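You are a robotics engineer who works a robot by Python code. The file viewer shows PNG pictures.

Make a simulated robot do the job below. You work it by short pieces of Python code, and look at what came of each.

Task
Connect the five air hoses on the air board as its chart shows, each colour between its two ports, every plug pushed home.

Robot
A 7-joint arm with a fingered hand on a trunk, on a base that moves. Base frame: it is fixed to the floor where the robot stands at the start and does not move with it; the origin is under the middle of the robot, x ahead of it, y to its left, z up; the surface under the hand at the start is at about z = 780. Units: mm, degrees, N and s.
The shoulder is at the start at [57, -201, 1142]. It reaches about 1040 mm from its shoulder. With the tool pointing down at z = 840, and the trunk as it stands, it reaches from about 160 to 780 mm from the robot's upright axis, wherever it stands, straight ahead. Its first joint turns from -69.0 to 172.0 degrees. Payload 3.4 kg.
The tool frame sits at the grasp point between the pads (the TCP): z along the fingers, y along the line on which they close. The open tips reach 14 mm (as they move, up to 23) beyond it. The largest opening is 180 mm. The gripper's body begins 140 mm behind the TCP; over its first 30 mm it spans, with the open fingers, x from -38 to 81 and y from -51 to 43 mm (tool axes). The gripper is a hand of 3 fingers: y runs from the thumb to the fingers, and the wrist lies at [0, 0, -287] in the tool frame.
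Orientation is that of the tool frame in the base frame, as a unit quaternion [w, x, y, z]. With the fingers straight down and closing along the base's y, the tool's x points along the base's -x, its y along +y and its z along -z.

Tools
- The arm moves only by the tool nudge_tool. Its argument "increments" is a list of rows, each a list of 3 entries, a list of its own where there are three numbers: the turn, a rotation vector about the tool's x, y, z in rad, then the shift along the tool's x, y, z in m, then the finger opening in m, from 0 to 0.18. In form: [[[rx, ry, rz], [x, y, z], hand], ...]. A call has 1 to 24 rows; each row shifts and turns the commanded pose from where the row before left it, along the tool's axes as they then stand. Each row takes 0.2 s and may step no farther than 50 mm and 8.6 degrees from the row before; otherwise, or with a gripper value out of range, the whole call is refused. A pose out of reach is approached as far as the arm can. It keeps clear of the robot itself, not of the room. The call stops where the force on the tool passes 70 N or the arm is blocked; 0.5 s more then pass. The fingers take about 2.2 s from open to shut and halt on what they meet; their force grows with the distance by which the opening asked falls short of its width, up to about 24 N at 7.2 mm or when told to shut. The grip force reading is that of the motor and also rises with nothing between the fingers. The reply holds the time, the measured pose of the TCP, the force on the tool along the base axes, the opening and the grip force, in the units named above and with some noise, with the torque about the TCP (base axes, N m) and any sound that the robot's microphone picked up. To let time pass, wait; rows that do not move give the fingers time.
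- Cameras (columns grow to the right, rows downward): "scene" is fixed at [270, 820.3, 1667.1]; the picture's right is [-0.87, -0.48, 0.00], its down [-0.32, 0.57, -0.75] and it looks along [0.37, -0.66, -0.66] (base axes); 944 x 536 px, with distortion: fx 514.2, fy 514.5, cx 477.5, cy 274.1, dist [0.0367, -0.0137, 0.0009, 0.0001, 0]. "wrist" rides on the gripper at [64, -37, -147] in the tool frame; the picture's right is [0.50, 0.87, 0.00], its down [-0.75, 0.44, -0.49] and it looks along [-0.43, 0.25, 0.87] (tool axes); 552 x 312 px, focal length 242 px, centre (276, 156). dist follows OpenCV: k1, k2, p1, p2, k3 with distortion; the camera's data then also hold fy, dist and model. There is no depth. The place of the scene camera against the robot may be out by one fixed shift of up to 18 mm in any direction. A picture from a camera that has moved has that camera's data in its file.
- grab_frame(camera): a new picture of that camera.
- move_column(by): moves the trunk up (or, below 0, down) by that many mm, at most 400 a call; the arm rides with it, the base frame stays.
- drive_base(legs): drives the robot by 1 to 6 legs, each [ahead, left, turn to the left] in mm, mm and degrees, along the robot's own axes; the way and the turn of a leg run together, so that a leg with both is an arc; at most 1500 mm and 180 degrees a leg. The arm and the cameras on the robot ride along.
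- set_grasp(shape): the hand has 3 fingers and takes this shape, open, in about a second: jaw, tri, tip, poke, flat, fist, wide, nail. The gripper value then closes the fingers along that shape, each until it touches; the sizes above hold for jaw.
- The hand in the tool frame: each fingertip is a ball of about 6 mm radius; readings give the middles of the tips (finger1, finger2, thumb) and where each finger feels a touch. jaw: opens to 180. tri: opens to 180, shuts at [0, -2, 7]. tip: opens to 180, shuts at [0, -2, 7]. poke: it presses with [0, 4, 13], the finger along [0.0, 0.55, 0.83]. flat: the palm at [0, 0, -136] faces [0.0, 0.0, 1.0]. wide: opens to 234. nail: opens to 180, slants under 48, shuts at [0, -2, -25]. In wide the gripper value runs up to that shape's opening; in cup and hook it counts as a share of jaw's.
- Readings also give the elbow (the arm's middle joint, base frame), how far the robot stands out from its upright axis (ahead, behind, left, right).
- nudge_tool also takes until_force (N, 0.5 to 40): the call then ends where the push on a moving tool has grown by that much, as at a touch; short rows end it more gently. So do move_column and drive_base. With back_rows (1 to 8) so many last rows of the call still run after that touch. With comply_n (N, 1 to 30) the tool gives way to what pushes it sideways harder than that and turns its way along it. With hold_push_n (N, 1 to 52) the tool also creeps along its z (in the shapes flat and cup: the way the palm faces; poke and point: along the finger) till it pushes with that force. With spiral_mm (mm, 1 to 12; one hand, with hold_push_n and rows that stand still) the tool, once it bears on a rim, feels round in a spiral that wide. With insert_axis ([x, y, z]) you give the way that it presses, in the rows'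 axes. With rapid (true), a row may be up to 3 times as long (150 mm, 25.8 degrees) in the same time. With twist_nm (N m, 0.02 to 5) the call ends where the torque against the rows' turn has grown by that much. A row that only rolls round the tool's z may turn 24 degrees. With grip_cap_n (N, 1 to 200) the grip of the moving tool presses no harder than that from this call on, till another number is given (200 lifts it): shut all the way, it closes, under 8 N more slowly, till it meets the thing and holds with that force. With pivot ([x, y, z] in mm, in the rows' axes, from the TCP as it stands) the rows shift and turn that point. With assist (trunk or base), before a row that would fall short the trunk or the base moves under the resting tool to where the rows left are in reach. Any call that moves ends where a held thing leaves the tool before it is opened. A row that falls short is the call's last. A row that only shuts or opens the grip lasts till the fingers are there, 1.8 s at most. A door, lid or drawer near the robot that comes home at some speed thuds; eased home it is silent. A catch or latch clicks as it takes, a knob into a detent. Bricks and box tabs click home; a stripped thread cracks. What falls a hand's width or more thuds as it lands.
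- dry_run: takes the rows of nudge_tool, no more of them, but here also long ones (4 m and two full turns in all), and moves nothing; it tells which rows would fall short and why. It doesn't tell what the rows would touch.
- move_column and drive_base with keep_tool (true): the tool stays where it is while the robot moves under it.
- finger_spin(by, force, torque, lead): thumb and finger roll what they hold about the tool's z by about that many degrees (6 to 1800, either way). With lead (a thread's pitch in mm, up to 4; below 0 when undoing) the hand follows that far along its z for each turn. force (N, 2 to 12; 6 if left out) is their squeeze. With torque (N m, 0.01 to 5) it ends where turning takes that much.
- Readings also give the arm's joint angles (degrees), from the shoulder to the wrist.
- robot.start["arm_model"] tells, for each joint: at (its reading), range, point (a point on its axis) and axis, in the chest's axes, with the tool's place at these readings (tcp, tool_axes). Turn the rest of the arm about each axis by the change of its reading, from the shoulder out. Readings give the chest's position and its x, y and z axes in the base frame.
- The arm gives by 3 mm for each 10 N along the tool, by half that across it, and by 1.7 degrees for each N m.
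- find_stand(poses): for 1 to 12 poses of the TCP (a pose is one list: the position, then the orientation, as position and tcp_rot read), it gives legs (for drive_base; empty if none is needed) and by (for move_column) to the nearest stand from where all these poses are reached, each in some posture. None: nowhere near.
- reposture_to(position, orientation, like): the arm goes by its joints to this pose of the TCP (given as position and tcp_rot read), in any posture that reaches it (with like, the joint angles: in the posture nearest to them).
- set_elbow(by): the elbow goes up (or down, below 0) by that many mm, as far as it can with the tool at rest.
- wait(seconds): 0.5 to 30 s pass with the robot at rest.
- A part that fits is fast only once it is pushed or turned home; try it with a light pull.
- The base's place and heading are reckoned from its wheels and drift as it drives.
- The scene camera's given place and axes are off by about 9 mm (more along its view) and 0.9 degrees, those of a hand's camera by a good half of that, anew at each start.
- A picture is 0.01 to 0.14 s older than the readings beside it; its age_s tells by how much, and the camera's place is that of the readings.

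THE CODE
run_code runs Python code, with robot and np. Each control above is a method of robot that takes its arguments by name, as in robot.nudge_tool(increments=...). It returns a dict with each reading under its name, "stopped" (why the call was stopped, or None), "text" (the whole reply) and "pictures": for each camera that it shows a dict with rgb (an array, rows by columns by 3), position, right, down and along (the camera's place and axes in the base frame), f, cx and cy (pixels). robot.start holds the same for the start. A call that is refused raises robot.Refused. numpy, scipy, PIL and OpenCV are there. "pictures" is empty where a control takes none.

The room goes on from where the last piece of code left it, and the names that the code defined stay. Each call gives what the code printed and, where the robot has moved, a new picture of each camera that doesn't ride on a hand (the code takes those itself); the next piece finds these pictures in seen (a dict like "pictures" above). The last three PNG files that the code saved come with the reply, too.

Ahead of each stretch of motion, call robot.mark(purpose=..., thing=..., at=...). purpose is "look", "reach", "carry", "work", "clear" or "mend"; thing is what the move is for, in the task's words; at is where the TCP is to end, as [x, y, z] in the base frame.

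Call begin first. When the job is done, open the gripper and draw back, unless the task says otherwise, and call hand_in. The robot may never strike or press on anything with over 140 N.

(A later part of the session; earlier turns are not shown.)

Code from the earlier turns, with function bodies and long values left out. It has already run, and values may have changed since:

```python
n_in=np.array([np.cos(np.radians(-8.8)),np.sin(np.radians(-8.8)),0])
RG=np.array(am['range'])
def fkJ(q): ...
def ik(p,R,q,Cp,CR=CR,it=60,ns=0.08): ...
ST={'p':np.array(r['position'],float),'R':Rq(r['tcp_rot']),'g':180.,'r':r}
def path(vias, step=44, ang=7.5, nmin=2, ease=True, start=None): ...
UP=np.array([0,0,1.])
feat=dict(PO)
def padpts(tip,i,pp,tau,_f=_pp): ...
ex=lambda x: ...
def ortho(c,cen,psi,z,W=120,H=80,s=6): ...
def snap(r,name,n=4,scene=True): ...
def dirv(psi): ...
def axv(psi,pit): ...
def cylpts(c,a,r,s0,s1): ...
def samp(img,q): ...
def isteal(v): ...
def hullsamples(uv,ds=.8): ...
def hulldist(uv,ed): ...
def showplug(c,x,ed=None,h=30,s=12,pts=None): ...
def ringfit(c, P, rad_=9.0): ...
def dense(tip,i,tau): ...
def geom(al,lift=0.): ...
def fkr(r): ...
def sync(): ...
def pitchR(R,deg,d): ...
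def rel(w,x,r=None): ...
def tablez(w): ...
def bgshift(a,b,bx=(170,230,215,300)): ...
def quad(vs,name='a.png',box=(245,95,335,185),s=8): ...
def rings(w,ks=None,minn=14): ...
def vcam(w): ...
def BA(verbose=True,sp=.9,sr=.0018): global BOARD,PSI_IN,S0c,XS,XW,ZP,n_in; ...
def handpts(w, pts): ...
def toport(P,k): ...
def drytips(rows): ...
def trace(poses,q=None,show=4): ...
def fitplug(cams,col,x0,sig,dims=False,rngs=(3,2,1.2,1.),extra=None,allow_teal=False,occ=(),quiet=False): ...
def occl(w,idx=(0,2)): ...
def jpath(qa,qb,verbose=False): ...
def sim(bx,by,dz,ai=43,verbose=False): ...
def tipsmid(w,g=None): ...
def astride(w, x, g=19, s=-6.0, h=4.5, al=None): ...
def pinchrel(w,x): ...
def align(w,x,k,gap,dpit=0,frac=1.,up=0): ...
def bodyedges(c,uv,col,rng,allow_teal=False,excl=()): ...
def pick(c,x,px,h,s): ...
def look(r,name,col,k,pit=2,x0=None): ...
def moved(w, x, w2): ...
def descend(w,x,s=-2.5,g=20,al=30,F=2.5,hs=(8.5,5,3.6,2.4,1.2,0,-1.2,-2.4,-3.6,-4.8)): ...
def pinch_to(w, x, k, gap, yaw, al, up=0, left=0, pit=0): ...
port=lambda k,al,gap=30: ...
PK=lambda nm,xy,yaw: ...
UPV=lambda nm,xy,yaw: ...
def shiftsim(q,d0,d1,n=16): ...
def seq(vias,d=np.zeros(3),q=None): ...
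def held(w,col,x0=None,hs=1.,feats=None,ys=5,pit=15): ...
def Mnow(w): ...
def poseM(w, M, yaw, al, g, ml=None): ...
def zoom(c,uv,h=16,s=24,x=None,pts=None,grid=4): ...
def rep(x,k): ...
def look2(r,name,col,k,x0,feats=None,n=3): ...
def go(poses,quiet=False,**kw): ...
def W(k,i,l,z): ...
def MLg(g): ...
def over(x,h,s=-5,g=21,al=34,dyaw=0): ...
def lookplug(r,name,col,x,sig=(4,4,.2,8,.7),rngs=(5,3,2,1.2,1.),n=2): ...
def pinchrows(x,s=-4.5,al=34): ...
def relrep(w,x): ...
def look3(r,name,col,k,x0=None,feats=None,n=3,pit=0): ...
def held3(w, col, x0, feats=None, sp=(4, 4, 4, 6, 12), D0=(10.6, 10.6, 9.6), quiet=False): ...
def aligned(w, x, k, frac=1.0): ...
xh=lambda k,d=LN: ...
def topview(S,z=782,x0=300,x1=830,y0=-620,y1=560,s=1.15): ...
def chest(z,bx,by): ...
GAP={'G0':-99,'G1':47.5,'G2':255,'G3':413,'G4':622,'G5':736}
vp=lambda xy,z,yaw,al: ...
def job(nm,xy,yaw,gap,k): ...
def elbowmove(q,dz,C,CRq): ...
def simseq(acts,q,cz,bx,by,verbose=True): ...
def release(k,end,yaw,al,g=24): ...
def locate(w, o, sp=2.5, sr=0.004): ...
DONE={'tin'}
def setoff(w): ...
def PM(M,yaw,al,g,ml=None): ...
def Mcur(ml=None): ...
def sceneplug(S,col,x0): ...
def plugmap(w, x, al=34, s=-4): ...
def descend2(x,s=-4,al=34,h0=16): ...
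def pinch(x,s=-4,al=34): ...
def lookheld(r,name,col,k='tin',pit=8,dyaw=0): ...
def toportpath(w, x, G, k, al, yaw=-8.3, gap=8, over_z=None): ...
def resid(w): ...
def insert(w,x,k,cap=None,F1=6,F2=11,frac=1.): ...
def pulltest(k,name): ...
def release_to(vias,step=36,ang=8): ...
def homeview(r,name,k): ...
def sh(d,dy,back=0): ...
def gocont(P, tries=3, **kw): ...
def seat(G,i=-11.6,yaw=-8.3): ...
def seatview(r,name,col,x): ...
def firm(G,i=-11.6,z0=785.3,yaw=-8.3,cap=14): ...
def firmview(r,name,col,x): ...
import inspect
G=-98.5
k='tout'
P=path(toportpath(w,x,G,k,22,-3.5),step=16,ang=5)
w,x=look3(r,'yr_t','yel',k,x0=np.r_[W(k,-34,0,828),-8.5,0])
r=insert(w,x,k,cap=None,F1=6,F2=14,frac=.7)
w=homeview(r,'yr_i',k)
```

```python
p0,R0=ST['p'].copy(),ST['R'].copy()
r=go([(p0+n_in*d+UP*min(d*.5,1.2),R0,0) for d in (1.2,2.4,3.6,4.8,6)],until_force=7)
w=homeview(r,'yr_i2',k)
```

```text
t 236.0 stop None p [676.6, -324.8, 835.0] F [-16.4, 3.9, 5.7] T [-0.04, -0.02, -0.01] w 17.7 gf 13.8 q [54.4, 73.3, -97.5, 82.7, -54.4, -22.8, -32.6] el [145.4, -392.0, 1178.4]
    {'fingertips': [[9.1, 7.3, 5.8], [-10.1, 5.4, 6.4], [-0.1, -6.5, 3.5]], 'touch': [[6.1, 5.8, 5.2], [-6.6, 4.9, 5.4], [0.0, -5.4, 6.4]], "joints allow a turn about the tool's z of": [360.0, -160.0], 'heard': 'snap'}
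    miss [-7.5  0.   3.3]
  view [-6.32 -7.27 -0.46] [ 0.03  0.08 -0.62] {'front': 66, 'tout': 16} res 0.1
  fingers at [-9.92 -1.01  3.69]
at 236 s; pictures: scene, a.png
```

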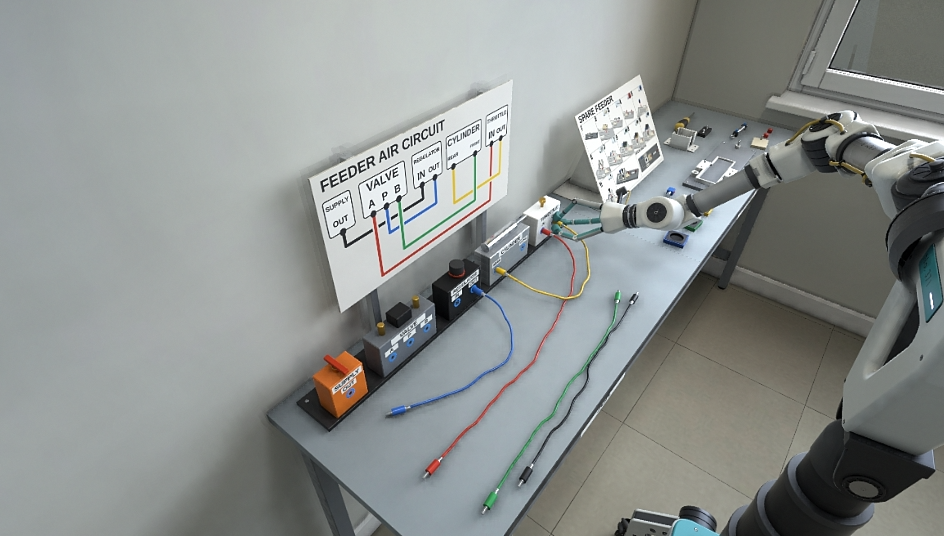

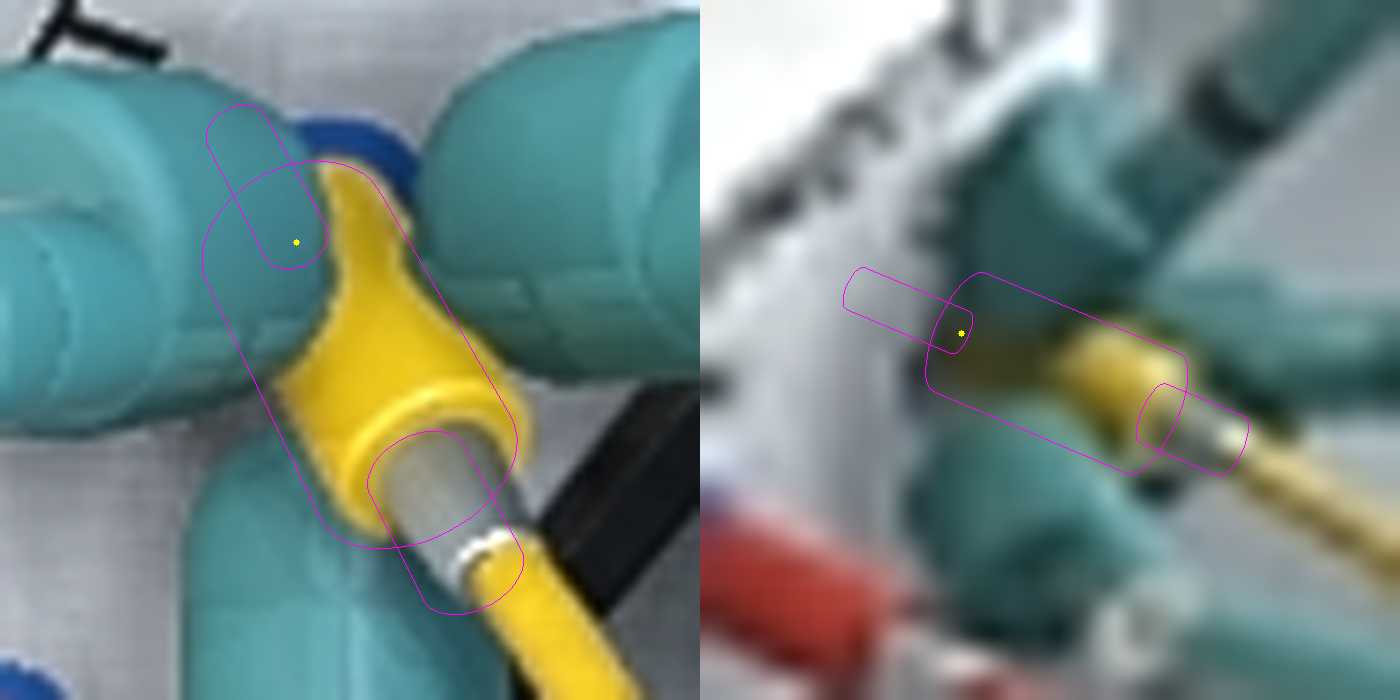

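```python
def pulltest(k,name,Fpull=5.5):
    p0,R0=ST['p'].copy(),ST['R'].copy();Fp=max(0,-np.array(ST['r']['contact_force'])@n_in)
    d0=Fp*.42
    robot.mark(purpose='work',thing='light pull on the plug in port '+k,at=list(map(float,p0-n_in*(d0+5))))
    ds=list(np.arange(2.5,d0,2.5))+[d0+e for e in (.3,1.5,2.6,3.6,4.6,5.5,6.3,7)]
    r=go([(p0-n_in*d,R0,0) for d in ds],until_force=float(Fp+Fpull))
    print('  pull',round(np.array(r['contact_force'])@n_in,1));return r,homeview(r,name,k)
r,w=pulltest(k,'yr_pull')
```

```text
t 238.3 stop None p [674.6, -322.7, 833.5] F [7.3, -0.5, 2.0] T [-0.01, -0.06, -0.02] w 16.4 gf 13.9 q [53.8, 74.0, -97.5, 84.3, -53.8, -24.3, -33.4] el [142.1, -389.6, 1178.8]
    {'fingertips': [[9.5, 4.7, 6.5], [-10.8, 4.5, 5.7], [-1.0, -8.4, 3.4]], 'touch': [[6.4, 3.5, 5.3], [-7.3, 3.4, 6.2], [-0.2, -5.7, 6.6]], "joints allow a turn about the tool's z of": [360.0, -150.0]}
    miss [4.4 0.1 1.8]
  pull 7.3
  view [-6.04 -6.17 -0.17] [ 0.01  0.07 -0.58] {'front': 66, 'tout': 19} res 0.0
  fingers at [-13.04  -0.73   3.16]
at 238 s; pictures: scene, a.png
```

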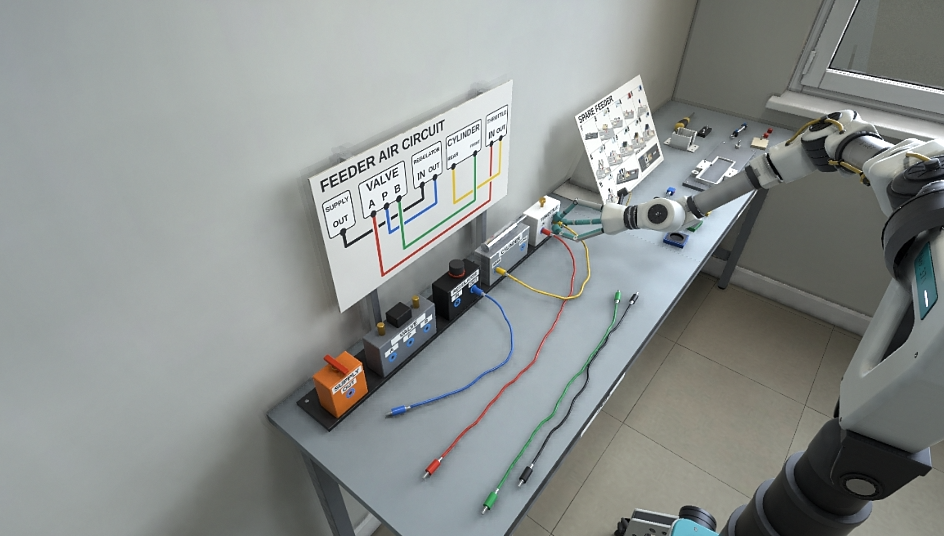

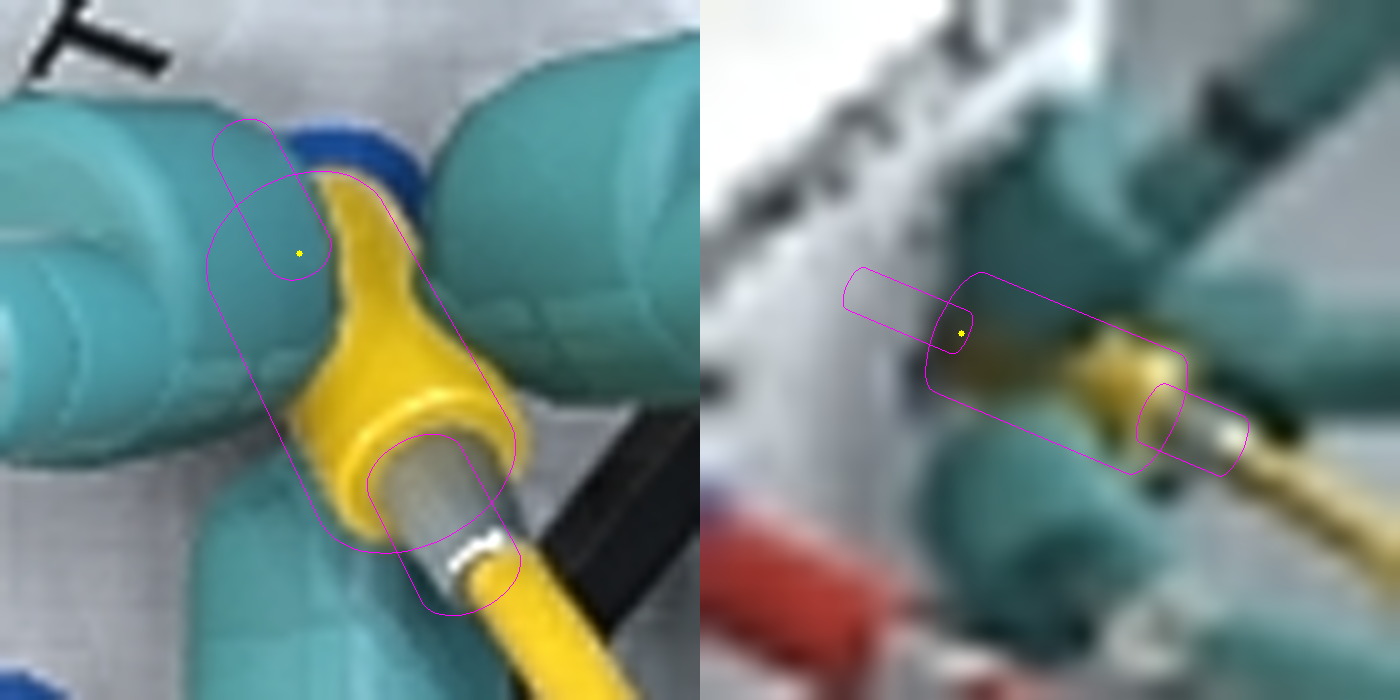

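```python
DONE.add('tout')
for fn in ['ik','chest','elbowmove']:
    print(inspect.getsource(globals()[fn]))
print([ (j['range']) for j in robot.start['arm_model']['joints']] if 'joints' in robot.start['arm_model'] else robot.start['arm_model'])
r=ST['r'];q=np.array(r['joint angles'],float);print(r['chest position'],r['robot x, y, heading'])
for by in (520,580):
  for cz in (1266,1340):
    print('== by',by,'cz',cz)
    acts=[('up',[vp(feat['tout']-n_in*90,880,-8,22)]),('col',cz,True),('drive',by,False)]
    acts+=job('blueL',[716,362],57,'G4','P')+job('redL',[589,428],83,'G4','A')+job('grL',[470,431],86,'G3','B')
    simseq(acts,q,r['chest position'][2],4.6,167.4)
```

```text
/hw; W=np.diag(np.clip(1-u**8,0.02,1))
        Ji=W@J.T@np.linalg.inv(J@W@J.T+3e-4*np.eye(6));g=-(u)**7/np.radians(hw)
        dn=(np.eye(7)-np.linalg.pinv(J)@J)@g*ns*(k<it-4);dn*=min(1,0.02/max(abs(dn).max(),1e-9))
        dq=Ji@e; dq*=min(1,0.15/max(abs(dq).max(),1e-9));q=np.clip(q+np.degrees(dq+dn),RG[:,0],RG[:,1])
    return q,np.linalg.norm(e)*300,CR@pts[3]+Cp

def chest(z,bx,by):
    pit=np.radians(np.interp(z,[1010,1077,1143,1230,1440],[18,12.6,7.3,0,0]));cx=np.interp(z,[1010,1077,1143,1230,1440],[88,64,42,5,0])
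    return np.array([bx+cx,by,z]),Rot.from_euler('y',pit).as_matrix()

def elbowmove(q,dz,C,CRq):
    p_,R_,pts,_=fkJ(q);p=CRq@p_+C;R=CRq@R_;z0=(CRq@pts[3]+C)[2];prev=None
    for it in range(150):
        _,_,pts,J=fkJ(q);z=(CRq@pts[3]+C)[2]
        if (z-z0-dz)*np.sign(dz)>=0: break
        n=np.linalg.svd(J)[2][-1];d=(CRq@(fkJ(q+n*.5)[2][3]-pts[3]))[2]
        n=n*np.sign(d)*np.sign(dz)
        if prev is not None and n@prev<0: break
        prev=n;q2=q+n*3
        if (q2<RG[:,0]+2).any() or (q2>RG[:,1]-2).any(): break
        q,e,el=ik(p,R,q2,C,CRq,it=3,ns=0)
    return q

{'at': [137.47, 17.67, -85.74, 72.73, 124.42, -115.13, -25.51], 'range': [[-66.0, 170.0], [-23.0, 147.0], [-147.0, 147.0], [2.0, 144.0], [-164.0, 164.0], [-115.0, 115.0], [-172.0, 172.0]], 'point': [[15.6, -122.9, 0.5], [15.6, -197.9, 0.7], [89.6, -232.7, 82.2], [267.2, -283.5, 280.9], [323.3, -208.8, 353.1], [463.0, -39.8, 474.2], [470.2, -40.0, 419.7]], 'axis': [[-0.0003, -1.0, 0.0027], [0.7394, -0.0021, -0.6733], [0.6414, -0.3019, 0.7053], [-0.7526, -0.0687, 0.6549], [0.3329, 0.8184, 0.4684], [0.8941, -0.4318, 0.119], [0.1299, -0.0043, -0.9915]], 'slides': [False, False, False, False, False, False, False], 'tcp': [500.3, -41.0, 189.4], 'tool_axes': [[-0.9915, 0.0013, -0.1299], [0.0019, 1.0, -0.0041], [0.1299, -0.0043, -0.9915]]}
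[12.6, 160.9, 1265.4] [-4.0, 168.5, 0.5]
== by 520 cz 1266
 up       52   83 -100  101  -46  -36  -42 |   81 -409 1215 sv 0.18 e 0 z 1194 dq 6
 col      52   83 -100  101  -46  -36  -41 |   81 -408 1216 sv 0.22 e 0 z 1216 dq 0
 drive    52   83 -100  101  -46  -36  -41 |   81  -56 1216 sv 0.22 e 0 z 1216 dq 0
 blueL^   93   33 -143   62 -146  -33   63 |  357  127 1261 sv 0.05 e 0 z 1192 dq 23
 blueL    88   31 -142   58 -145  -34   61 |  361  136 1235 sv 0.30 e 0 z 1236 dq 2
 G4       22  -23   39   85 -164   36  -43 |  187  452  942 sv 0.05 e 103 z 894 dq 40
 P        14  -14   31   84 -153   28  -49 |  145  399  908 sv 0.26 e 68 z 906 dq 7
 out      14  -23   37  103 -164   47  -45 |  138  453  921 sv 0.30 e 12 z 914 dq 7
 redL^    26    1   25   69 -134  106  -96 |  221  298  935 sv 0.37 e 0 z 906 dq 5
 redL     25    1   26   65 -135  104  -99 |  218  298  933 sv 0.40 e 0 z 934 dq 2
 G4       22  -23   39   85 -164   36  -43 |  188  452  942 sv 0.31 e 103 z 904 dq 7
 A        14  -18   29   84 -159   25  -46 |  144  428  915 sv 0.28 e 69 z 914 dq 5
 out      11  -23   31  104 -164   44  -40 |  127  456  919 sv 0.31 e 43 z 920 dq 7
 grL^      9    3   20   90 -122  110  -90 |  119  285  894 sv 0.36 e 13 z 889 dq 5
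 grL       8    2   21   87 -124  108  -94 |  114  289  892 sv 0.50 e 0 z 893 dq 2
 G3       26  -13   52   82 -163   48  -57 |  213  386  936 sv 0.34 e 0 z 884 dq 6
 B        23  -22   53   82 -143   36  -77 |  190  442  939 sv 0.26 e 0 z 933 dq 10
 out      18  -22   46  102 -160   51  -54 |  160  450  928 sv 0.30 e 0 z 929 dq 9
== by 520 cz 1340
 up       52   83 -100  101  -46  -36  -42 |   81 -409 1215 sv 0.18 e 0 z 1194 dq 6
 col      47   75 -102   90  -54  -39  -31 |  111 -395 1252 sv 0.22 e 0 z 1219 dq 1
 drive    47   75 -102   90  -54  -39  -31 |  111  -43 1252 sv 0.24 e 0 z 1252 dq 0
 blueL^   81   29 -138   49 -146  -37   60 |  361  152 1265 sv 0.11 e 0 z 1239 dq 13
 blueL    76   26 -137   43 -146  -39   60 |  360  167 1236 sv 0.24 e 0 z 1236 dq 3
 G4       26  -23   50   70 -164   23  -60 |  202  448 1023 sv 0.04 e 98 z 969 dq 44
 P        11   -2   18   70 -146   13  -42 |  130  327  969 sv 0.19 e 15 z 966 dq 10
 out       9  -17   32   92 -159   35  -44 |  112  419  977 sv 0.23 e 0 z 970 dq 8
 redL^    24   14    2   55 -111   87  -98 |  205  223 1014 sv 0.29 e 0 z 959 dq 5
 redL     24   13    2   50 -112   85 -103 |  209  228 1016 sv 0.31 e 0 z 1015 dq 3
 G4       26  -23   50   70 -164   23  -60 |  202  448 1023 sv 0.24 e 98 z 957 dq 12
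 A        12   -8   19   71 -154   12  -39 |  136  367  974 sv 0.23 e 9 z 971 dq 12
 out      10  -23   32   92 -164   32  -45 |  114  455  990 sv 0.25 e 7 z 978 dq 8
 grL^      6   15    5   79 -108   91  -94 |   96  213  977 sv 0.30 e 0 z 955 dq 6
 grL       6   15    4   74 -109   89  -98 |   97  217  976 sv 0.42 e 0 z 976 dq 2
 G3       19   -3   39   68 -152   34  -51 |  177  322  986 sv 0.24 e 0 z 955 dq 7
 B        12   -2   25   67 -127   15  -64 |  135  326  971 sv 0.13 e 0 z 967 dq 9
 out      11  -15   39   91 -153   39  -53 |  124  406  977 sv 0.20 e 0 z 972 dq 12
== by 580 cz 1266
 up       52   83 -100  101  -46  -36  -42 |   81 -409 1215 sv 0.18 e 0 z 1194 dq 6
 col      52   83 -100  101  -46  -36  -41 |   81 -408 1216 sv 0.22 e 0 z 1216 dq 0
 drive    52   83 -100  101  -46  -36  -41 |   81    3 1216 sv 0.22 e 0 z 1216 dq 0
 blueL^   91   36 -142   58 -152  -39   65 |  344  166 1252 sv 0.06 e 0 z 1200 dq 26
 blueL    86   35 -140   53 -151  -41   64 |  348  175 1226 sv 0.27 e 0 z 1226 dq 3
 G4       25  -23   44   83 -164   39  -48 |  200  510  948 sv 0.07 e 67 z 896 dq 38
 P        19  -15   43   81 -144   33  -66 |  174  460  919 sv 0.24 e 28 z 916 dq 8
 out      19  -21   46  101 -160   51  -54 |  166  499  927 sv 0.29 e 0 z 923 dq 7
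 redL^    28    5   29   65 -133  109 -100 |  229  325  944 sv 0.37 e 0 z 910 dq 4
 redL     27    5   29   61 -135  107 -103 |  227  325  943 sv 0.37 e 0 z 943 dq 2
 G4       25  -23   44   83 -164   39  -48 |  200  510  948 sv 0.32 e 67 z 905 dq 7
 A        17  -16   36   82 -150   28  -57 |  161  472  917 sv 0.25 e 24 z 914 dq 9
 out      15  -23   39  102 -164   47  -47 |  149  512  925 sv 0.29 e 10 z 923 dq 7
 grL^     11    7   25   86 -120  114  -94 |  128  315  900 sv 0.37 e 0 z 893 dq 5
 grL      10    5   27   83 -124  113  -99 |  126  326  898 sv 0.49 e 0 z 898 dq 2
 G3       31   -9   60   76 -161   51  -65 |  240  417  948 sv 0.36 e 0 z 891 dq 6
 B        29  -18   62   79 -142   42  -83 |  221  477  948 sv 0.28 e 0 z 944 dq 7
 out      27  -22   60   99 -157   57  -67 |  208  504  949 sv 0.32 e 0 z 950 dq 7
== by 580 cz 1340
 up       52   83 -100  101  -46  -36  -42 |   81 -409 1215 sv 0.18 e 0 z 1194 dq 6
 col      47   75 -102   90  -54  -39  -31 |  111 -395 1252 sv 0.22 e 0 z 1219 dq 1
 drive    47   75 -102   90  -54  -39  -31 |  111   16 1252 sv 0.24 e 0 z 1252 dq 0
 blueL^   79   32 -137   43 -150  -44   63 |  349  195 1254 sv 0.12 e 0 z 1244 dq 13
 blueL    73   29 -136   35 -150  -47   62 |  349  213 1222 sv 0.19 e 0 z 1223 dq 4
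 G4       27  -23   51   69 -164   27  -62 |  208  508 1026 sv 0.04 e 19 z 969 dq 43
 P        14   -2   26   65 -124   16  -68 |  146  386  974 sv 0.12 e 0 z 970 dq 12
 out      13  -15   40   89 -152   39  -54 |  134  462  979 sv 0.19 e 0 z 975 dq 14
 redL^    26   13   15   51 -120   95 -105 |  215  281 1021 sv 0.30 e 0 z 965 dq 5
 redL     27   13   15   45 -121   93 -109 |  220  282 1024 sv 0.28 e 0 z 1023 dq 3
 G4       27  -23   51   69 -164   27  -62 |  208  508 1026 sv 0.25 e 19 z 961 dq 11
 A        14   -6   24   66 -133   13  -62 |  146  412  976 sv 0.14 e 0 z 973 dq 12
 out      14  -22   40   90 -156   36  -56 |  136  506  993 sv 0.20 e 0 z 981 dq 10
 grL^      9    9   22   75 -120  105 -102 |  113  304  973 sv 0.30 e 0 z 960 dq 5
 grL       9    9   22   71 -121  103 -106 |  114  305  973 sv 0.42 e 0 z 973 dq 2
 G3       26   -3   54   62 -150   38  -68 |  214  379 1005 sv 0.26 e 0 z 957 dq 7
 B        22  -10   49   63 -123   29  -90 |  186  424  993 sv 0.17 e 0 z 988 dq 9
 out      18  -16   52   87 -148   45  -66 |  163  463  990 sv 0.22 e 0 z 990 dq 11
at 238 s; pictures: none, as the robot has not moved
```

```python
import time
def runjob(q,C,CRq,cur,steps):
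    sv=9;em=0;dq=0;zmin=9e9;qs=[]
    for nm,vs in steps:
        for pp,RR,_ in path([(v[0],v[1],10) for v in vs],start=cur,step=40,ang=7,ease=False):
            q0=q;q,e,el=ik(pp,RR,q,C,CRq,it=5,ns=0);em=max(em,e);dq=max(dq,abs(q-q0).max());zmin=min(zmin,el[2]);sv=min(sv,np.linalg.svd(fkJ(q)[3])[1][-1])
            if e>5: return None
        cur=(pp,RR,10);qs.append(q.copy())
    return sv,em,dq,zmin,qs
def postures(p,R,C,CRq,seed):
    q,e,el=ik(p,R,np.array(seed,float),C,CRq,it=60,ns=0)
    if e>1: return []
    out=[q]
    for sg in (1,-1):
        qq=q.copy();prev=None
        for it in range(60):
            n=np.linalg.svd(fkJ(qq)[3])[2][-1]
            n=n*(np.sign(n@prev) if prev is not None else sg*np.sign(n[2]));prev=n
            q2=qq+n*4
            if (q2<RG[:,0]+3).any() or (q2>RG[:,1]-3).any(): break
            qq,e,el=ik(p,R,q2,C,CRq,it=2,ns=0)
            if it%4==3: out.append(qq.copy())
    return sorted(out,key=lambda a:a[2])
JOBS={'blueL':([716,362],57,'G4','P'),'redL':([589,428],83,'G4','A'),'grL':([470,431],86,'G3','B'),'bkL':([437,359],86,'G5','sup')}
def search(nm,bys,czs,bx=0,seed=(90,35,-135,60,-140,-40,60),J=None):
    J=J or JOBS[nm];st=job(nm,*J);p,R=st[0][1][0]
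    for by in bys:
        for cz in czs:
            C,CRq=chest(cz,bx,by)
            for q in postures(p,R,C,CRq,seed):
                res=runjob(q,C,CRq,(p,R,10),st[1:])
                if res and res[2]<22: print(nm,by,cz,q.round().astype(int),'el',(CRq@fkJ(q)[2][3]+C).round().astype(int),'sv %.2f dq %.0f z %.0f'%(res[0],res[2],res[3]),res[4][1].round().astype(int))
t=time.time();search('blueL',(480,560,640),(1266,1340));print(time.time()-t)
```

```text
1.6681759357452393
at 238 s; pictures: none, as the robot has not moved
```

```python
def runjob2(q,C,CRq,cur,steps):
    o=[]
    for nm,vs in steps:
        sv=9;em=0;dq=0
        for pp,RR,_ in path([(v[0],v[1],10) for v in vs],start=cur,step=40,ang=7,ease=False):
            q0=q;q,e,el=ik(pp,RR,q,C,CRq,it=6,ns=0);em=max(em,e);dq=max(dq,abs(q-q0).max());sv=min(sv,np.linalg.svd(fkJ(q)[3])[1][-1])
        cur=(pp,RR,10);o.append((nm,q.copy(),el,sv,em,dq))
    return o
st=job('blueL',*JOBS['blueL']);p,R=st[0][1][0]
for by,cz in ((560,1266),(640,1266),(720,1266),(640,1340)):
    C,CRq=chest(cz,0,by);print(by,cz)
    for q in postures(p,R,C,CRq,(90,35,-135,60,-140,-40,60))[::2]:
        o=runjob2(q,C,CRq,(p,R,10),st[1:])
        print(q.round().astype(int),(CRq@fkJ(q)[2][3]+C).round().astype(int),'->',o[1][1].round().astype(int),o[1][2].round().astype(int),'sv %.2f e %.0f dq %.0f'%(min(a[3] for a in o),max(a[4] for a in o),max(a[5] for a in o)))
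```

```text
560 1266
[  92   35 -143   59 -150  -38   65] [ 347  158 1254] -> [  25  -23   43   83 -164   38  -47] [196 491 948] sv 0.07 e 79 dq 51
640 1266
[  89   38 -144   48 -153  -49   67] [ 336  222 1237] -> [  70   44 -118   80   -8  -42  -59] [ 292  193 1153] sv 0.07 e 5 dq 47
720 1266
[  82   37 -143   29 -153  -63   70] [ 332  306 1196] -> [  71   50 -120   75  -15  -32  -53] [ 269  246 1165] sv 0.06 e 1 dq 38
640 1340
[  75   31 -140   30 -150  -56   65] [ 341  262 1229] -> [  55   39 -105   66  -17  -36  -59] [ 274  221 1154] sv 0.04 e 0 dq 32
at 238 s; pictures: none, as the robot has not moved
```

```python
def postures(p,R,C,CRq,nseed=14,rng=np.random.default_rng(0),extra=()):
    out=[]
    seeds=[np.array(s,float) for s in extra]+[RG[:,0]+(RG[:,1]-RG[:,0])*(.1+.8*rng.random(7)) for _ in range(nseed)]
    for s in seeds:
        q,e,el=ik(p,R,s,C,CRq,it=45,ns=0)
        if e>1 or any(abs(q-o).max()<22 for o in out): continue
        out.append(q)
        for sg in (1,-1):
            qq=q.copy();prev=None
            for it in range(100):
                n=np.linalg.svd(fkJ(qq)[3])[2][-1]
                n=n*(np.sign(n@prev) if prev is not None else sg);prev=n
                q2=qq+n*5
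                if (q2<RG[:,0]).any() or (q2>RG[:,1]).any(): break
                qq,e,el=ik(p,R,q2,C,CRq,it=2,ns=0)
                if it%5==4 and e<1: out.append(qq.copy())
    return out
def search(nm,bys,czs,bx=0,J=None,dqm=25,st=None,best=3):
    st=st or job(nm,*(J or JOBS[nm]));p,R=st[0][1][0]
    for by in bys:
        for cz in czs:
            C,CRq=chest(cz,bx,by);L=[];ps=postures(p,R,C,CRq,extra=[(90,35,-135,60,-140,-40,60),(25,10,10,60,-115,90,-100)])
            for q in ps:
                res=runjob(q,C,CRq,(p,R,10),st[1:])
                if res and res[2]<dqm: L.append((res[2],q,res))
            L.sort(key=lambda a:a[0]);print(nm,by,cz,len(L),'of',len(ps))
            for _,q,res in L[:best]: print('     ',q.round().astype(int),'el',(CRq@fkJ(q)[2][3]+C).round().astype(int),'sv %.2f dq %.0f z %.0f'%(res[0],res[2],res[3]),res[4][1].round().astype(int))
t=time.time();search('blueL',(400,480,560,640),(1200,1266,1340));print(time.time()-t)
```

```text
blueL 400 1200 7 of 18
      [  79   44 -111   81  -20   14  -85] el [ 321  -42 1120] sv 0.22 dq 11 z 1017 [ 64  25 -97  88   2 -70 -80]
      [  86   43 -123   88   16    8 -115] el [ 332  -38 1152] sv 0.23 dq 11 z 919 [  44   19  -68   86  -11  -69 -101]
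      [  83   43 -118   84   -2   11 -100] el [ 327  -41 1138] sv 0.24 dq 11 z 963 [ 53  23 -82  87  -5 -70 -91]
blueL 400 1266 7 of 33
      [ 63  39 -99  69 -26  19 -88] el [ 303  -15 1120] sv 0.20 dq 10 z 1016 [ 49  20 -86  75  -8 -62 -85]
      [  68   39 -109   72   -8   15 -101] el [ 312  -16 1141] sv 0.24 dq 10 z 970 [ 40  16 -69  73 -16 -60 -97]
      [  72   39 -116   76   10   12 -115] el [ 320  -15 1159] sv 0.25 dq 11 z 937 [  32   10  -54   72  -23  -57 -108]
blueL 400 1340 6 of 31
      [ 51  32 -85  55 -32  25 -93] el [ 286   24 1127] sv 0.18 dq 12 z 1024 [ 36  10 -67  58 -25 -50 -91]
      [ 45  30 -71  53 -50  30 -86] el [ 274   34 1105] sv 0.13 dq 12 z 1065 [ 45  15 -87  60 -15 -53 -78]
      [  56   33  -97   59  -14   21 -103] el [ 298   18 1148] sv 0.23 dq 13 z 992 [  29    4  -48   57  -35  -45 -103]
blueL 480 1200 5 of 28
      [  79   50 -111   79  -13   21  -94] el [ 292    5 1125] sv 0.21 dq 10 z 986 [ 54  33 -83  92  -3 -65 -90]
      [  85   49 -121   83    4   18 -107] el [ 301    8 1149] sv 0.21 dq 11 z 936 [  44   29  -68   91   -8  -64 -101]
      [ 71  50 -99  76 -30  25 -83] el [ 283    5 1099] sv 0.18 dq 11 z 1043 [  67   35 -101   93    2  -64  -78]
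blueL 480 1266 6 of 33
      [ 62  45 -98  67 -20  26 -96] el [ 280   34 1127] sv 0.22 dq 10 z 994 [ 41  26 -72  79 -12 -56 -94]
      [  69   45 -110   70   -3   22 -107] el [ 291   33 1151] sv 0.24 dq 10 z 951 [  32   20  -56   78  -17  -54 -107]
      [ 55  44 -84  64 -36  30 -87] el [ 269   39 1101] sv 0.17 dq 11 z 1047 [ 53  30 -91  80  -6 -57 -81]
blueL 480 1340 6 of 36
      [ 44  35 -69  50 -44  37 -93] el [ 259   86 1111] sv 0.15 dq 12 z 1053 [ 39  22 -76  65 -19 -48 -85]
      [  50   37  -84   53  -27   32 -100] el [ 270   75 1134] sv 0.20 dq 13 z 1011 [ 30  16 -55  64 -26 -44 -99]
      [  56   38  -97   56  -10   28 -109] el [ 282   68 1157] sv 0.16 dq 17 z 982 [  24    7  -37   62  -32  -39 -113]
blueL 560 1200 4 of 36
      [ 70  55 -98  72 -23  33 -92] el [ 260   65 1104] sv 0.17 dq 10 z 1015 [ 56  43 -85  94  -2 -57 -88]
      [  79   55 -113   75   -8   30 -101] el [ 270   65 1132] sv 0.19 dq 10 z 962 [  44   39  -67   93   -4  -58 -101]
      [ 61  54 -82  69 -37  38 -84] el [ 251   69 1075] sv 0.14 dq 12 z 1045 [  71   44 -107   94    1  -56  -74]
blueL 560 1266 5 of 35
      [ 55  47 -83  59 -30  38 -95] el [ 253   99 1107] sv 0.18 dq 11 z 1029 [ 44  36 -77  81  -9 -50 -90]
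      [  62   49  -98   62  -14   34 -103] el [ 264   94 1134] sv 0.22 dq 11 z 977 [  33   31  -58   81  -12  -49 -104]
      [  70   48 -113   65    2   32 -112] el [ 276   93 1160] sv 0.21 dq 12 z 939 [  26   23  -43   80  -15  -48 -117]
blueL 560 1340 13 of 33
      [ 74  -1 124  42 -49 -77  58] el [ 385  341 1222] sv 0.21 dq 11 z 1194 [ 83 -19 142  72   6 -37  41]
      [ 63  -7  90  47 -17 -87  68] el [ 363  380 1168] sv 0.23 dq 11 z 1154 [ 81 -21 138  72   5 -36  47]
      [ 69  -5 107  44 -33 -82  62] el [ 377  363 1198] sv 0.22 dq 11 z 1177 [ 81 -21 138  72   5 -36  47]
blueL 640 1200 15 of 36
      [ 35  20  11  78  64 -90 120] el [254 303 915] sv 0.34 dq 10 z 838 [ 29 -19  22  91 -12 -52 163]
      [ 93   1 124  57 -59 -90  56] el [ 418  407 1185] sv 0.33 dq 10 z 1163 [104 -17 141  90 -15 -42  54]
      [  78   -6   93   61  -28 -103   68] el [ 408  451 1105] sv 0.34 dq 10 z 1089 [100 -22 134  90 -16 -43  63]
blueL 640 1266 15 of 35
      [ 34  20   9  66  64 -84 111] el [248 307 986] sv 0.26 dq 10 z 904 [ 28 -19  27  80 -10 -42 159]
      [ 72  -1  98  48 -30 -93  66] el [ 386  414 1147] sv 0.25 dq 11 z 1131 [ 86 -22 128  80 -10 -41  66]
      [ 78   3 114  45 -46 -88  61] el [ 393  395 1178] sv 0.25 dq 11 z 1157 [ 90 -17 136  80 -10 -41  57]
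blueL 640 1340 19 of 31
      [ 36  23  -1  51  74 -73 101] el [ 253  291 1074] sv 0.13 dq 14 z 972 [ 27 -16  28  68  -8 -31 159]
      [ 38  16  15  50  58 -81  97] el [ 269  329 1070] sv 0.13 dq 15 z 984 [ 32 -21  41  69  -6 -31 144]
      [ 37  30 -18  52  89 -66 102] el [ 245  256 1090] sv 0.13 dq 15 z 968 [ 24 -13  21  68  -9 -30 168]
74.67390370368958
at 238 s; pictures: none, as the robot has not moved
```

```python
JOBS.update(grR=([444,-173],-91,'G1','front'),bkR=([407,-186],-94,'G3','rin'))
def job(nm,xy,yaw,gap,k,alo=30):
    g=W('tin',-15,GAP[gap],790)
    return [(nm+'^',[vp(xy,815,yaw,34)]),(nm,[vp(xy,786,yaw,34)]),(gap,[vp(xy,803,yaw,28),vp(W('tin',-50,GAP[gap],0),803,-8,28),vp(g,790,-8,32)]),(k,[vp(feat[k]-n_in*40,822,-8,22),vp(feat[k]-n_in*15,822,-8,22)]),('out',[vp(feat[k]-n_in*70,870,-8,alo)])]
r=ST['r'];q=np.array(r['joint angles'],float)
for by,de in ((400,-60),(450,-60)):
    print('== by',by,de)
    acts=[('up',[vp(feat['tout']-n_in*70,875,-8,28),vp([590,-200],880,5,34)]),('drive',by,False),('elbow',de)]
    for nm in ('blueL','redL','grL','grR','bkR','bkL'): acts+=job(nm,*JOBS[nm])
    simseq(acts,q,r['chest position'][2],0,167.4)
```

```text
== by 400 -60
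 up       61   81 -105  114  -18  -30  -75 |   92 -406 1218 sv 0.17 e 0 z 1199 dq 12
 drive    61   81 -105  114  -18  -30  -75 |   92 -174 1218 sv 0.19 e 0 z 1218 dq 0
 elbow     6   76  -43  117   -5  -32  -98 |   56 -166 1157 sv 0.21 e 0 z 1157 dq 0
 blueL^   82   35 -127   84   60    9 -156 |  341   -2 1205 sv 0.12 e 0 z 1105 dq 15
 blueL    78   34 -127   80   60   11 -157 |  343    7 1184 sv 0.13 e 0 z 1185 dq 2
 G4       20  -12  -18   68  -40  -44 -135 |  182  293  927 sv 0.11 e 0 z 897 dq 22
 P        13   -3  -14   80  -39  -34 -137 |  138  233  900 sv 0.24 e 0 z 894 dq 6
 out      11   -1  -19  100  -26  -58 -148 |  125  220  895 sv 0.30 e 0 z 895 dq 8
 redL^    91   29 -147   89   44   28 -148 |  365   29 1250 sv 0.11 e 0 z 892 dq 20
 redL     88   27 -146   85   45   29 -151 |  367   38 1229 sv 0.26 e 0 z 1229 dq 2
 G4       20  -22   -3   67  -47  -37 -147 |  173  352  945 sv 0.12 e 0 z 883 dq 20
 A        14  -22    1   75  -48  -26 -151 |  143  347  930 sv 0.18 e 0 z 923 dq 6
 out      10  -22   -7   94  -36  -50 -163 |  119  350  923 sv 0.24 e 0 z 924 dq 8
 grL^     92   39 -144  112   55   14 -171 |  330  -26 1252 sv 0.13 e 0 z 885 dq 16
 grL      87   38 -142  108   53   15 -171 |  330  -23 1226 sv 0.19 e 0 z 1227 dq 2
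 G3       14   -3   -1   86  -14  -44 -166 |  147  223  902 sv 0.13 e 0 z 880 dq 15
 B        12  -12    1   85  -26  -30 -164 |  132  282  905 sv 0.27 e 0 z 898 dq 5
 out       9   -9   -5  103  -21  -54 -167 |  113  268  897 sv 0.31 e 0 z 897 dq 8
 grR^     23  -19   42   88  -77  -62 -117 |  191  308  937 sv 0.32 e 0 z 899 dq 5
 grR      22  -18   42   84  -78  -60 -112 |  184  304  932 sv 0.36 e 0 z 932 dq 2
 G1       11   48  -13   73   41  -23 -169 |  105  -80 1016 sv 0.21 e 0 z 882 dq 9
 front     6   37   -2   80   27  -19 -168 |   84  -33  967 sv 0.25 e 0 z 965 dq 9
 out      -2   41    6   98   30  -39 -166 |   41  -56  979 sv 0.29 e 0 z 970 dq 7
 bkR^     15  -12   32   92  -68  -72 -114 |  149  266  908 sv 0.36 e 0 z 885 dq 8
 bkR      14  -12   32   88  -68  -70 -110 |  141  264  904 sv 0.41 e 0 z 905 dq 2
 G3       13    4   -9   86  -14  -44 -155 |  143  175  901 sv 0.28 e 0 z 880 dq 6
 rin       9    7   -5   89  -14  -32 -154 |  113  152  894 sv 0.32 e 0 z 890 dq 4
 out       6   13   -8  107   -7  -55 -156 |   95  119  896 sv 0.35 e 0 z 895 dq 8
 bkL^     91   51 -147  112   29   18 -155 |  273  -88 1246 sv 0.09 e 3 z 899 dq 22
 bkL      87   49 -146  110   35   19 -162 |  282  -78 1230 sv 0.27 e 0 z 1230 dq 3
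 G5       28  -22  -16   49  -58  -41 -120 |  213  360  972 sv 0.14 e 0 z 880 dq 19
 sup      19  -21  -10   60  -69  -31 -120 |  171  350  943 sv 0.19 e 0 z 934 dq 7
 out      15  -23  -18   80  -48  -51 -142 |  142  361  936 sv 0.23 e 0 z 936 dq 11
== by 450 -60
 up       61   81 -105  114  -18  -30  -75 |   92 -406 1218 sv 0.17 e 0 z 1199 dq 12
 drive    61   81 -105  114  -18  -30  -75 |   92 -124 1218 sv 0.19 e 0 z 1218 dq 0
 elbow     6   76  -43  117   -5  -32  -98 |   56 -116 1157 sv 0.21 e 0 z 1157 dq 0
 blueL^   86   37 -136   82   56   17 -150 |  336   34 1223 sv 0.12 e 0 z 1118 dq 16
 blueL    82   35 -135   78   57   18 -152 |  338   44 1201 sv 0.17 e 0 z 1202 dq 2
 G4       19  -12  -10   72  -36  -42 -146 |  174  341  923 sv 0.10 e 0 z 894 dq 25
 P        12   -3   -7   83  -30  -32 -149 |  135  281  898 sv 0.26 e 0 z 893 dq 5
 out      10    0  -13  102  -20  -56 -155 |  120  259  893 sv 0.31 e 0 z 893 dq 8
 redL^    90   34 -146   86   34   32 -143 |  346   47 1246 sv 0.10 e 0 z 892 dq 22
 redL     87   32 -146   83   37   33 -146 |  350   57 1225 sv 0.29 e 0 z 1226 dq 2
 G4       20  -22    2   72  -39  -36 -159 |  172  399  943 sv 0.12 e 0 z 883 dq 21
 A        15  -21    5   79  -35  -26 -165 |  147  389  928 sv 0.22 e 0 z 921 dq 6
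 out      11  -19   -3   98  -29  -51 -169 |  123  382  917 sv 0.27 e 0 z 918 dq 8
 grL^     92   45 -147  108   36   20 -157 |  304   -8 1252 sv 0.12 e 2 z 886 dq 20
 grL      88   43 -146  105   40   21 -162 |  311    0 1234 sv 0.26 e 0 z 1234 dq 3
 G3       14    2    0   86   -7  -44 -168 |  148  235  902 sv 0.11 e 0 z 883 dq 18
 B        12   -6    1   87  -18  -32 -167 |  134  294  899 sv 0.30 e 0 z 894 dq 4
 out       9   -3   -3  104  -14  -55 -168 |  115  279  892 sv 0.34 e 0 z 893 dq 8
 grR^     27  -15   47   85  -75  -58 -120 |  213  330  941 sv 0.31 e 0 z 893 dq 5
 grR      25  -14   48   81  -76  -56 -116 |  205  326  935 sv 0.34 e 0 z 936 dq 2
 G1       21   57  -33   64   57  -13 -171 |  124  -64 1071 sv 0.11 e 0 z 885 dq 16
 front     8   45   -8   73   38  -13 -170 |   92  -20 1002 sv 0.17 e 0 z 999 dq 19
 out      -2   48    5   92   38  -33 -168 |   42  -38 1012 sv 0.23 e 0 z 1004 dq 7
 bkR^     19   -9   38   89  -66  -68 -117 |  169  292  912 sv 0.33 e 0 z 890 dq 9
 bkR      17   -8   38   85  -67  -66 -113 |  161  290  909 sv 0.39 e 0 z 909 dq 2
 G3       13    9   -7   86   -7  -43 -158 |  142  193  904 sv 0.29 e 0 z 880 dq 6
 rin       9   12   -3   88   -7  -31 -158 |  114  170  900 sv 0.34 e 0 z 896 dq 4
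 out       6   17   -5  107    0  -53 -158 |   91  136  904 sv 0.37 e 0 z 901 dq 8
 bkL^     90   57 -146  107   13   25 -144 |  241  -62 1243 sv 0.07 e 0 z 910 dq 29
 bkL      87   55 -146  105   19   25 -151 |  252  -53 1229 sv 0.35 e 0 z 1229 dq 3
 G5       25  -22   -9   56  -55  -38 -131 |  199  406  960 sv 0.12 e 0 z 880 dq 23
 sup      18  -22   -3   66  -63  -27 -132 |  162  399  938 sv 0.16 e 0 z 931 dq 7
 out      13  -22  -13   86  -44  -50 -151 |  135  407  932 sv 0.22 e 0 z 932 dq 10
at 238 s; pictures: none, as the robot has not moved
```

```python
r=ST['r'];q=np.array(r['joint angles'],float)
for by,cz,de,de2 in ((520,1266,-60,-120),(520,1200,-60,-110),(580,1200,-60,-110)):
    print('== by',by,cz,de,de2)
    acts=[('up',[vp(feat['tout']-n_in*70,875,-8,28),vp([590,-200],880,5,34)]),('drive',by,False),('col',cz,True),('elbow',de)]
    for nm in ('blueL','redL','grL','bkL'):
        jb=job(nm,*JOBS[nm]);acts+=jb[:1]+([('elbow',de2)] if nm=='blueL' else [])+jb[1:]
    simseq(acts,q,r['chest position'][2],0,167.4)
```

```text
== by 520 1266 -60 -120
 up       61   81 -105  114  -18  -30  -75 |   92 -406 1218 sv 0.17 e 0 z 1199 dq 12
 drive    61   81 -105  114  -18  -30  -75 |   92  -54 1218 sv 0.19 e 0 z 1218 dq 0
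 col      61   81 -105  114  -18  -30  -74 |   93  -53 1218 sv 0.19 e 0 z 1218 dq 0
 elbow     6   76  -43  117   -5  -32  -98 |   56  -46 1157 sv 0.21 e 0 z 1158 dq 0
 blueL^   87   40 -141   77   47   26 -142 |  321   84 1227 sv 0.11 e 0 z 1132 dq 17
 elbow    55   45  -84   61  -32   33  -91 |  260   67 1105 sv 0.30 e 0 z 1105 dq 0
 blueL    52   43  -83   57  -30   34  -95 |  261   80 1087 sv 0.29 e 0 z 1088 dq 2
 G4       47   33  -82   80   -8  -53  -85 |  273  137 1041 sv 0.18 e 0 z 1036 dq 8
 P        42   45  -79   83  -26  -46  -73 |  221   69 1055 sv 0.31 e 0 z 1043 dq 5
 out      46   53  -81  104   -7  -56  -86 |  206   29 1097 sv 0.34 e 0 z 1070 dq 8
 redL^    69   48 -111   73  -14   42 -112 |  275   53 1160 sv 0.17 e 0 z 1103 dq 5
 redL     66   46 -110   70  -13   43 -116 |  277   63 1142 sv 0.33 e 0 z 1142 dq 2
 G4       28   21  -48   79  -16  -50 -112 |  213  202  955 sv 0.22 e 0 z 939 dq 7
 A        22   26  -44   81  -30  -42 -103 |  178  166  950 sv 0.30 e 0 z 947 dq 5
 out      22   33  -45  102  -12  -60 -115 |  170  128  968 sv 0.34 e 0 z 956 dq 8
 grL^     91   53 -146  102   17   28 -143 |  264   23 1246 sv 0.11 e 0 z 975 dq 17
 grL      87   51 -146  100   21   29 -149 |  273   33 1230 sv 0.35 e 0 z 1231 dq 3
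 G3       14   10    0   84    2  -42 -170 |  149  249  910 sv 0.09 e 0 z 891 dq 24
 B        12    1    2   87   -7  -32 -170 |  136  307  898 sv 0.34 e 0 z 892 dq 4
 out       9    4    0  105   -4  -55 -170 |  116  293  893 sv 0.36 e 0 z 894 dq 8
 bkL^     90   63 -146  100    3   35 -138 |  205  -15 1244 sv 0.06 e 1 z 894 dq 39
 bkL      86   61 -146   98    9   35 -144 |  218   -6 1230 sv 0.37 e 0 z 1231 dq 3
 G5       23  -22    0   64  -47  -36 -147 |  189  471  953 sv 0.10 e 0 z 881 dq 28
 sup      17  -22    3   72  -47  -25 -152 |  160  465  936 sv 0.17 e 0 z 929 dq 6
 out      13  -22   -5   92  -35  -49 -163 |  134  468  928 sv 0.23 e 0 z 928 dq 8
== by 520 1200 -60 -110
 up       61   81 -105  114  -18  -30  -75 |   92 -406 1218 sv 0.17 e 0 z 1199 dq 12
 drive    61   81 -105  114  -18  -30  -75 |   92  -54 1218 sv 0.19 e 0 z 1218 dq 0
 col      69   87 -103  125   -3  -33  -88 |   73  -61 1176 sv 0.20 e 0 z 1176 dq 1
 elbow    -8   79  -19  127    7  -37 -108 |   47  -54 1114 sv 0.16 e 0 z 1115 dq 0
 blueL^  101   44 -147   88   47   22 -140 |  320   64 1218 sv 0.07 e 4 z 1075 dq 42
 elbow   101   44 -147   88   47   22 -140 |  320   64 1218 sv 0.23 e 0 z 1219 dq 0
 blueL    97   42 -146   85   52   24 -145 |  328   72 1202 sv 0.22 e 0 z 1202 dq 3
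 G4       21   -2  -14   89  -21  -54 -152 |  187  343  846 sv 0.08 e 2 z 829 dq 40
 P        14    7   -9   96  -15  -43 -153 |  147  275  834 sv 0.35 e 0 z 828 dq 5
 out      14   11  -11  112   -8  -66 -156 |  147  253  837 sv 0.39 e 0 z 834 dq 8
 redL^   100   46 -146   90   17   36 -130 |  312   55 1215 sv 0.07 e 7 z 839 dq 35
 redL     97   44 -146   88   20   36 -135 |  319   62 1199 sv 0.35 e 0 z 1199 dq 2
 G4       22    3  -20   89  -19  -56 -145 |  191  310  847 sv 0.08 e 0 z 825 dq 28
 A        16    7  -16   94  -22  -45 -143 |  158  279  837 sv 0.34 e 0 z 831 dq 4
 out      17   10  -19  110  -13  -68 -149 |  160  262  840 sv 0.38 e 0 z 837 dq 8
 grL^    101   59 -146  109    2   28 -128 |  244   -1 1209 sv 0.07 e 22 z 840 dq 35
 grL      98   57 -146  107    7   27 -135 |  254    5 1196 sv 0.38 e 0 z 1196 dq 3
 G3       16   16   -2   95    4  -52 -165 |  155  215  849 sv 0.05 e 1 z 832 dq 39
 B        14    7   -2   98   -7  -43 -163 |  142  270  833 sv 0.37 e 0 z 827 dq 4
 out      13   11   -3  113   -2  -65 -164 |  139  249  835 sv 0.40 e 0 z 833 dq 8
 bkL^    102   71 -146  107  -11   36 -123 |  175  -36 1199 sv 0.03 e 126 z 837 dq 52
 bkL      98   68 -146  105   -5   35 -129 |  189  -30 1190 sv 0.32 e 0 z 1191 dq 3
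 G5       24  -16  -14   77  -36  -51 -147 |  201  436  871 sv 0.06 e 1 z 815 dq 42
 sup      18  -12  -12   85  -38  -41 -147 |  170  409  849 sv 0.28 e 0 z 843 dq 5
 out      18  -12  -16  101  -30  -64 -157 |  166  413  849 sv 0.33 e 0 z 848 dq 8
== by 580 1200 -60 -110
 up       61   81 -105  114  -18  -30  -75 |   92 -406 1218 sv 0.17 e 0 z 1199 dq 12
 drive    61   81 -105  114  -18  -30  -75 |   92    5 1218 sv 0.19 e 0 z 1218 dq 0
 col      69   87 -103  125   -3  -33  -88 |   73   -1 1176 sv 0.20 e 0 z 1176 dq 1
 elbow    -8   79  -19  127    7  -37 -108 |   47    5 1114 sv 0.16 e 0 z 1115 dq 0
 blueL^   99   48 -146   81   35   30 -131 |  301  103 1207 sv 0.07 e 14 z 1093 dq 51
 elbow    99   48 -146   81   35   30 -131 |  301  103 1207 sv 0.28 e 0 z 1208 dq 0
 blueL    95   47 -146   78   39   31 -135 |  309  112 1191 sv 0.27 e 0 z 1191 dq 2
 G4       20    4  -12   91  -13  -54 -154 |  186  358  846 sv 0.09 e 6 z 830 dq 46
 P        14   13   -6   96   -7  -42 -155 |  145  292  841 sv 0.37 e 0 z 834 dq 5
 out      14   18   -8  112    0  -64 -156 |  139  263  848 sv 0.40 e 0 z 843 dq 8
 redL^   100   51 -146   85   11   44 -128 |  290   93 1209 sv 0.06 e 5 z 853 dq 45
 redL     96   49 -146   83   14   44 -132 |  298  101 1193 sv 0.35 e 0 z 1194 dq 2
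 G4       20    3  -11   91  -14  -54 -155 |  185  364  845 sv 0.07 e 0 z 824 dq 36
 A        16    7   -8   95  -14  -43 -155 |  154  336  836 sv 0.35 e 0 z 830 dq 4
 out      15   10  -10  111   -7  -66 -157 |  152  313  839 sv 0.39 e 0 z 836 dq 8
 grL^    102   65 -146  103   -4   36 -125 |  210   38 1205 sv 0.05 e 40 z 840 dq 52
 grL      98   63 -146  101    0   36 -131 |  222   45 1194 sv 0.36 e 0 z 1194 dq 3
 G3       17   20    1   92   11  -50 -170 |  157  247  860 sv 0.04 e 12 z 842 dq 52
 B        14   11    2   96    2  -42 -170 |  145  302  839 sv 0.39 e 0 z 833 dq 4
 out      13   13    3  112    5  -64 -170 |  140  287  841 sv 0.41 e 0 z 839 dq 8
 bkL^    103   75 -146  100  -14   46 -123 |  147   13 1196 sv 0.02 e 137 z 845 dq 52
 bkL      99   73 -146   98   -9   44 -129 |  163   18 1189 sv 0.32 e 0 z 1189 dq 3
 G5       23  -17   -4   81  -31  -49 -160 |  197  499  870 sv 0.04 e 7 z 815 dq 51
 sup      18  -13   -3   89  -29  -40 -162 |  170  472  850 sv 0.30 e 0 z 843 dq 5
 out      18  -12   -9  104  -24  -63 -166 |  166  466  847 sv 0.34 e 0 z 847 dq 8
at 238 s; pictures: none, as the robot has not moved
```

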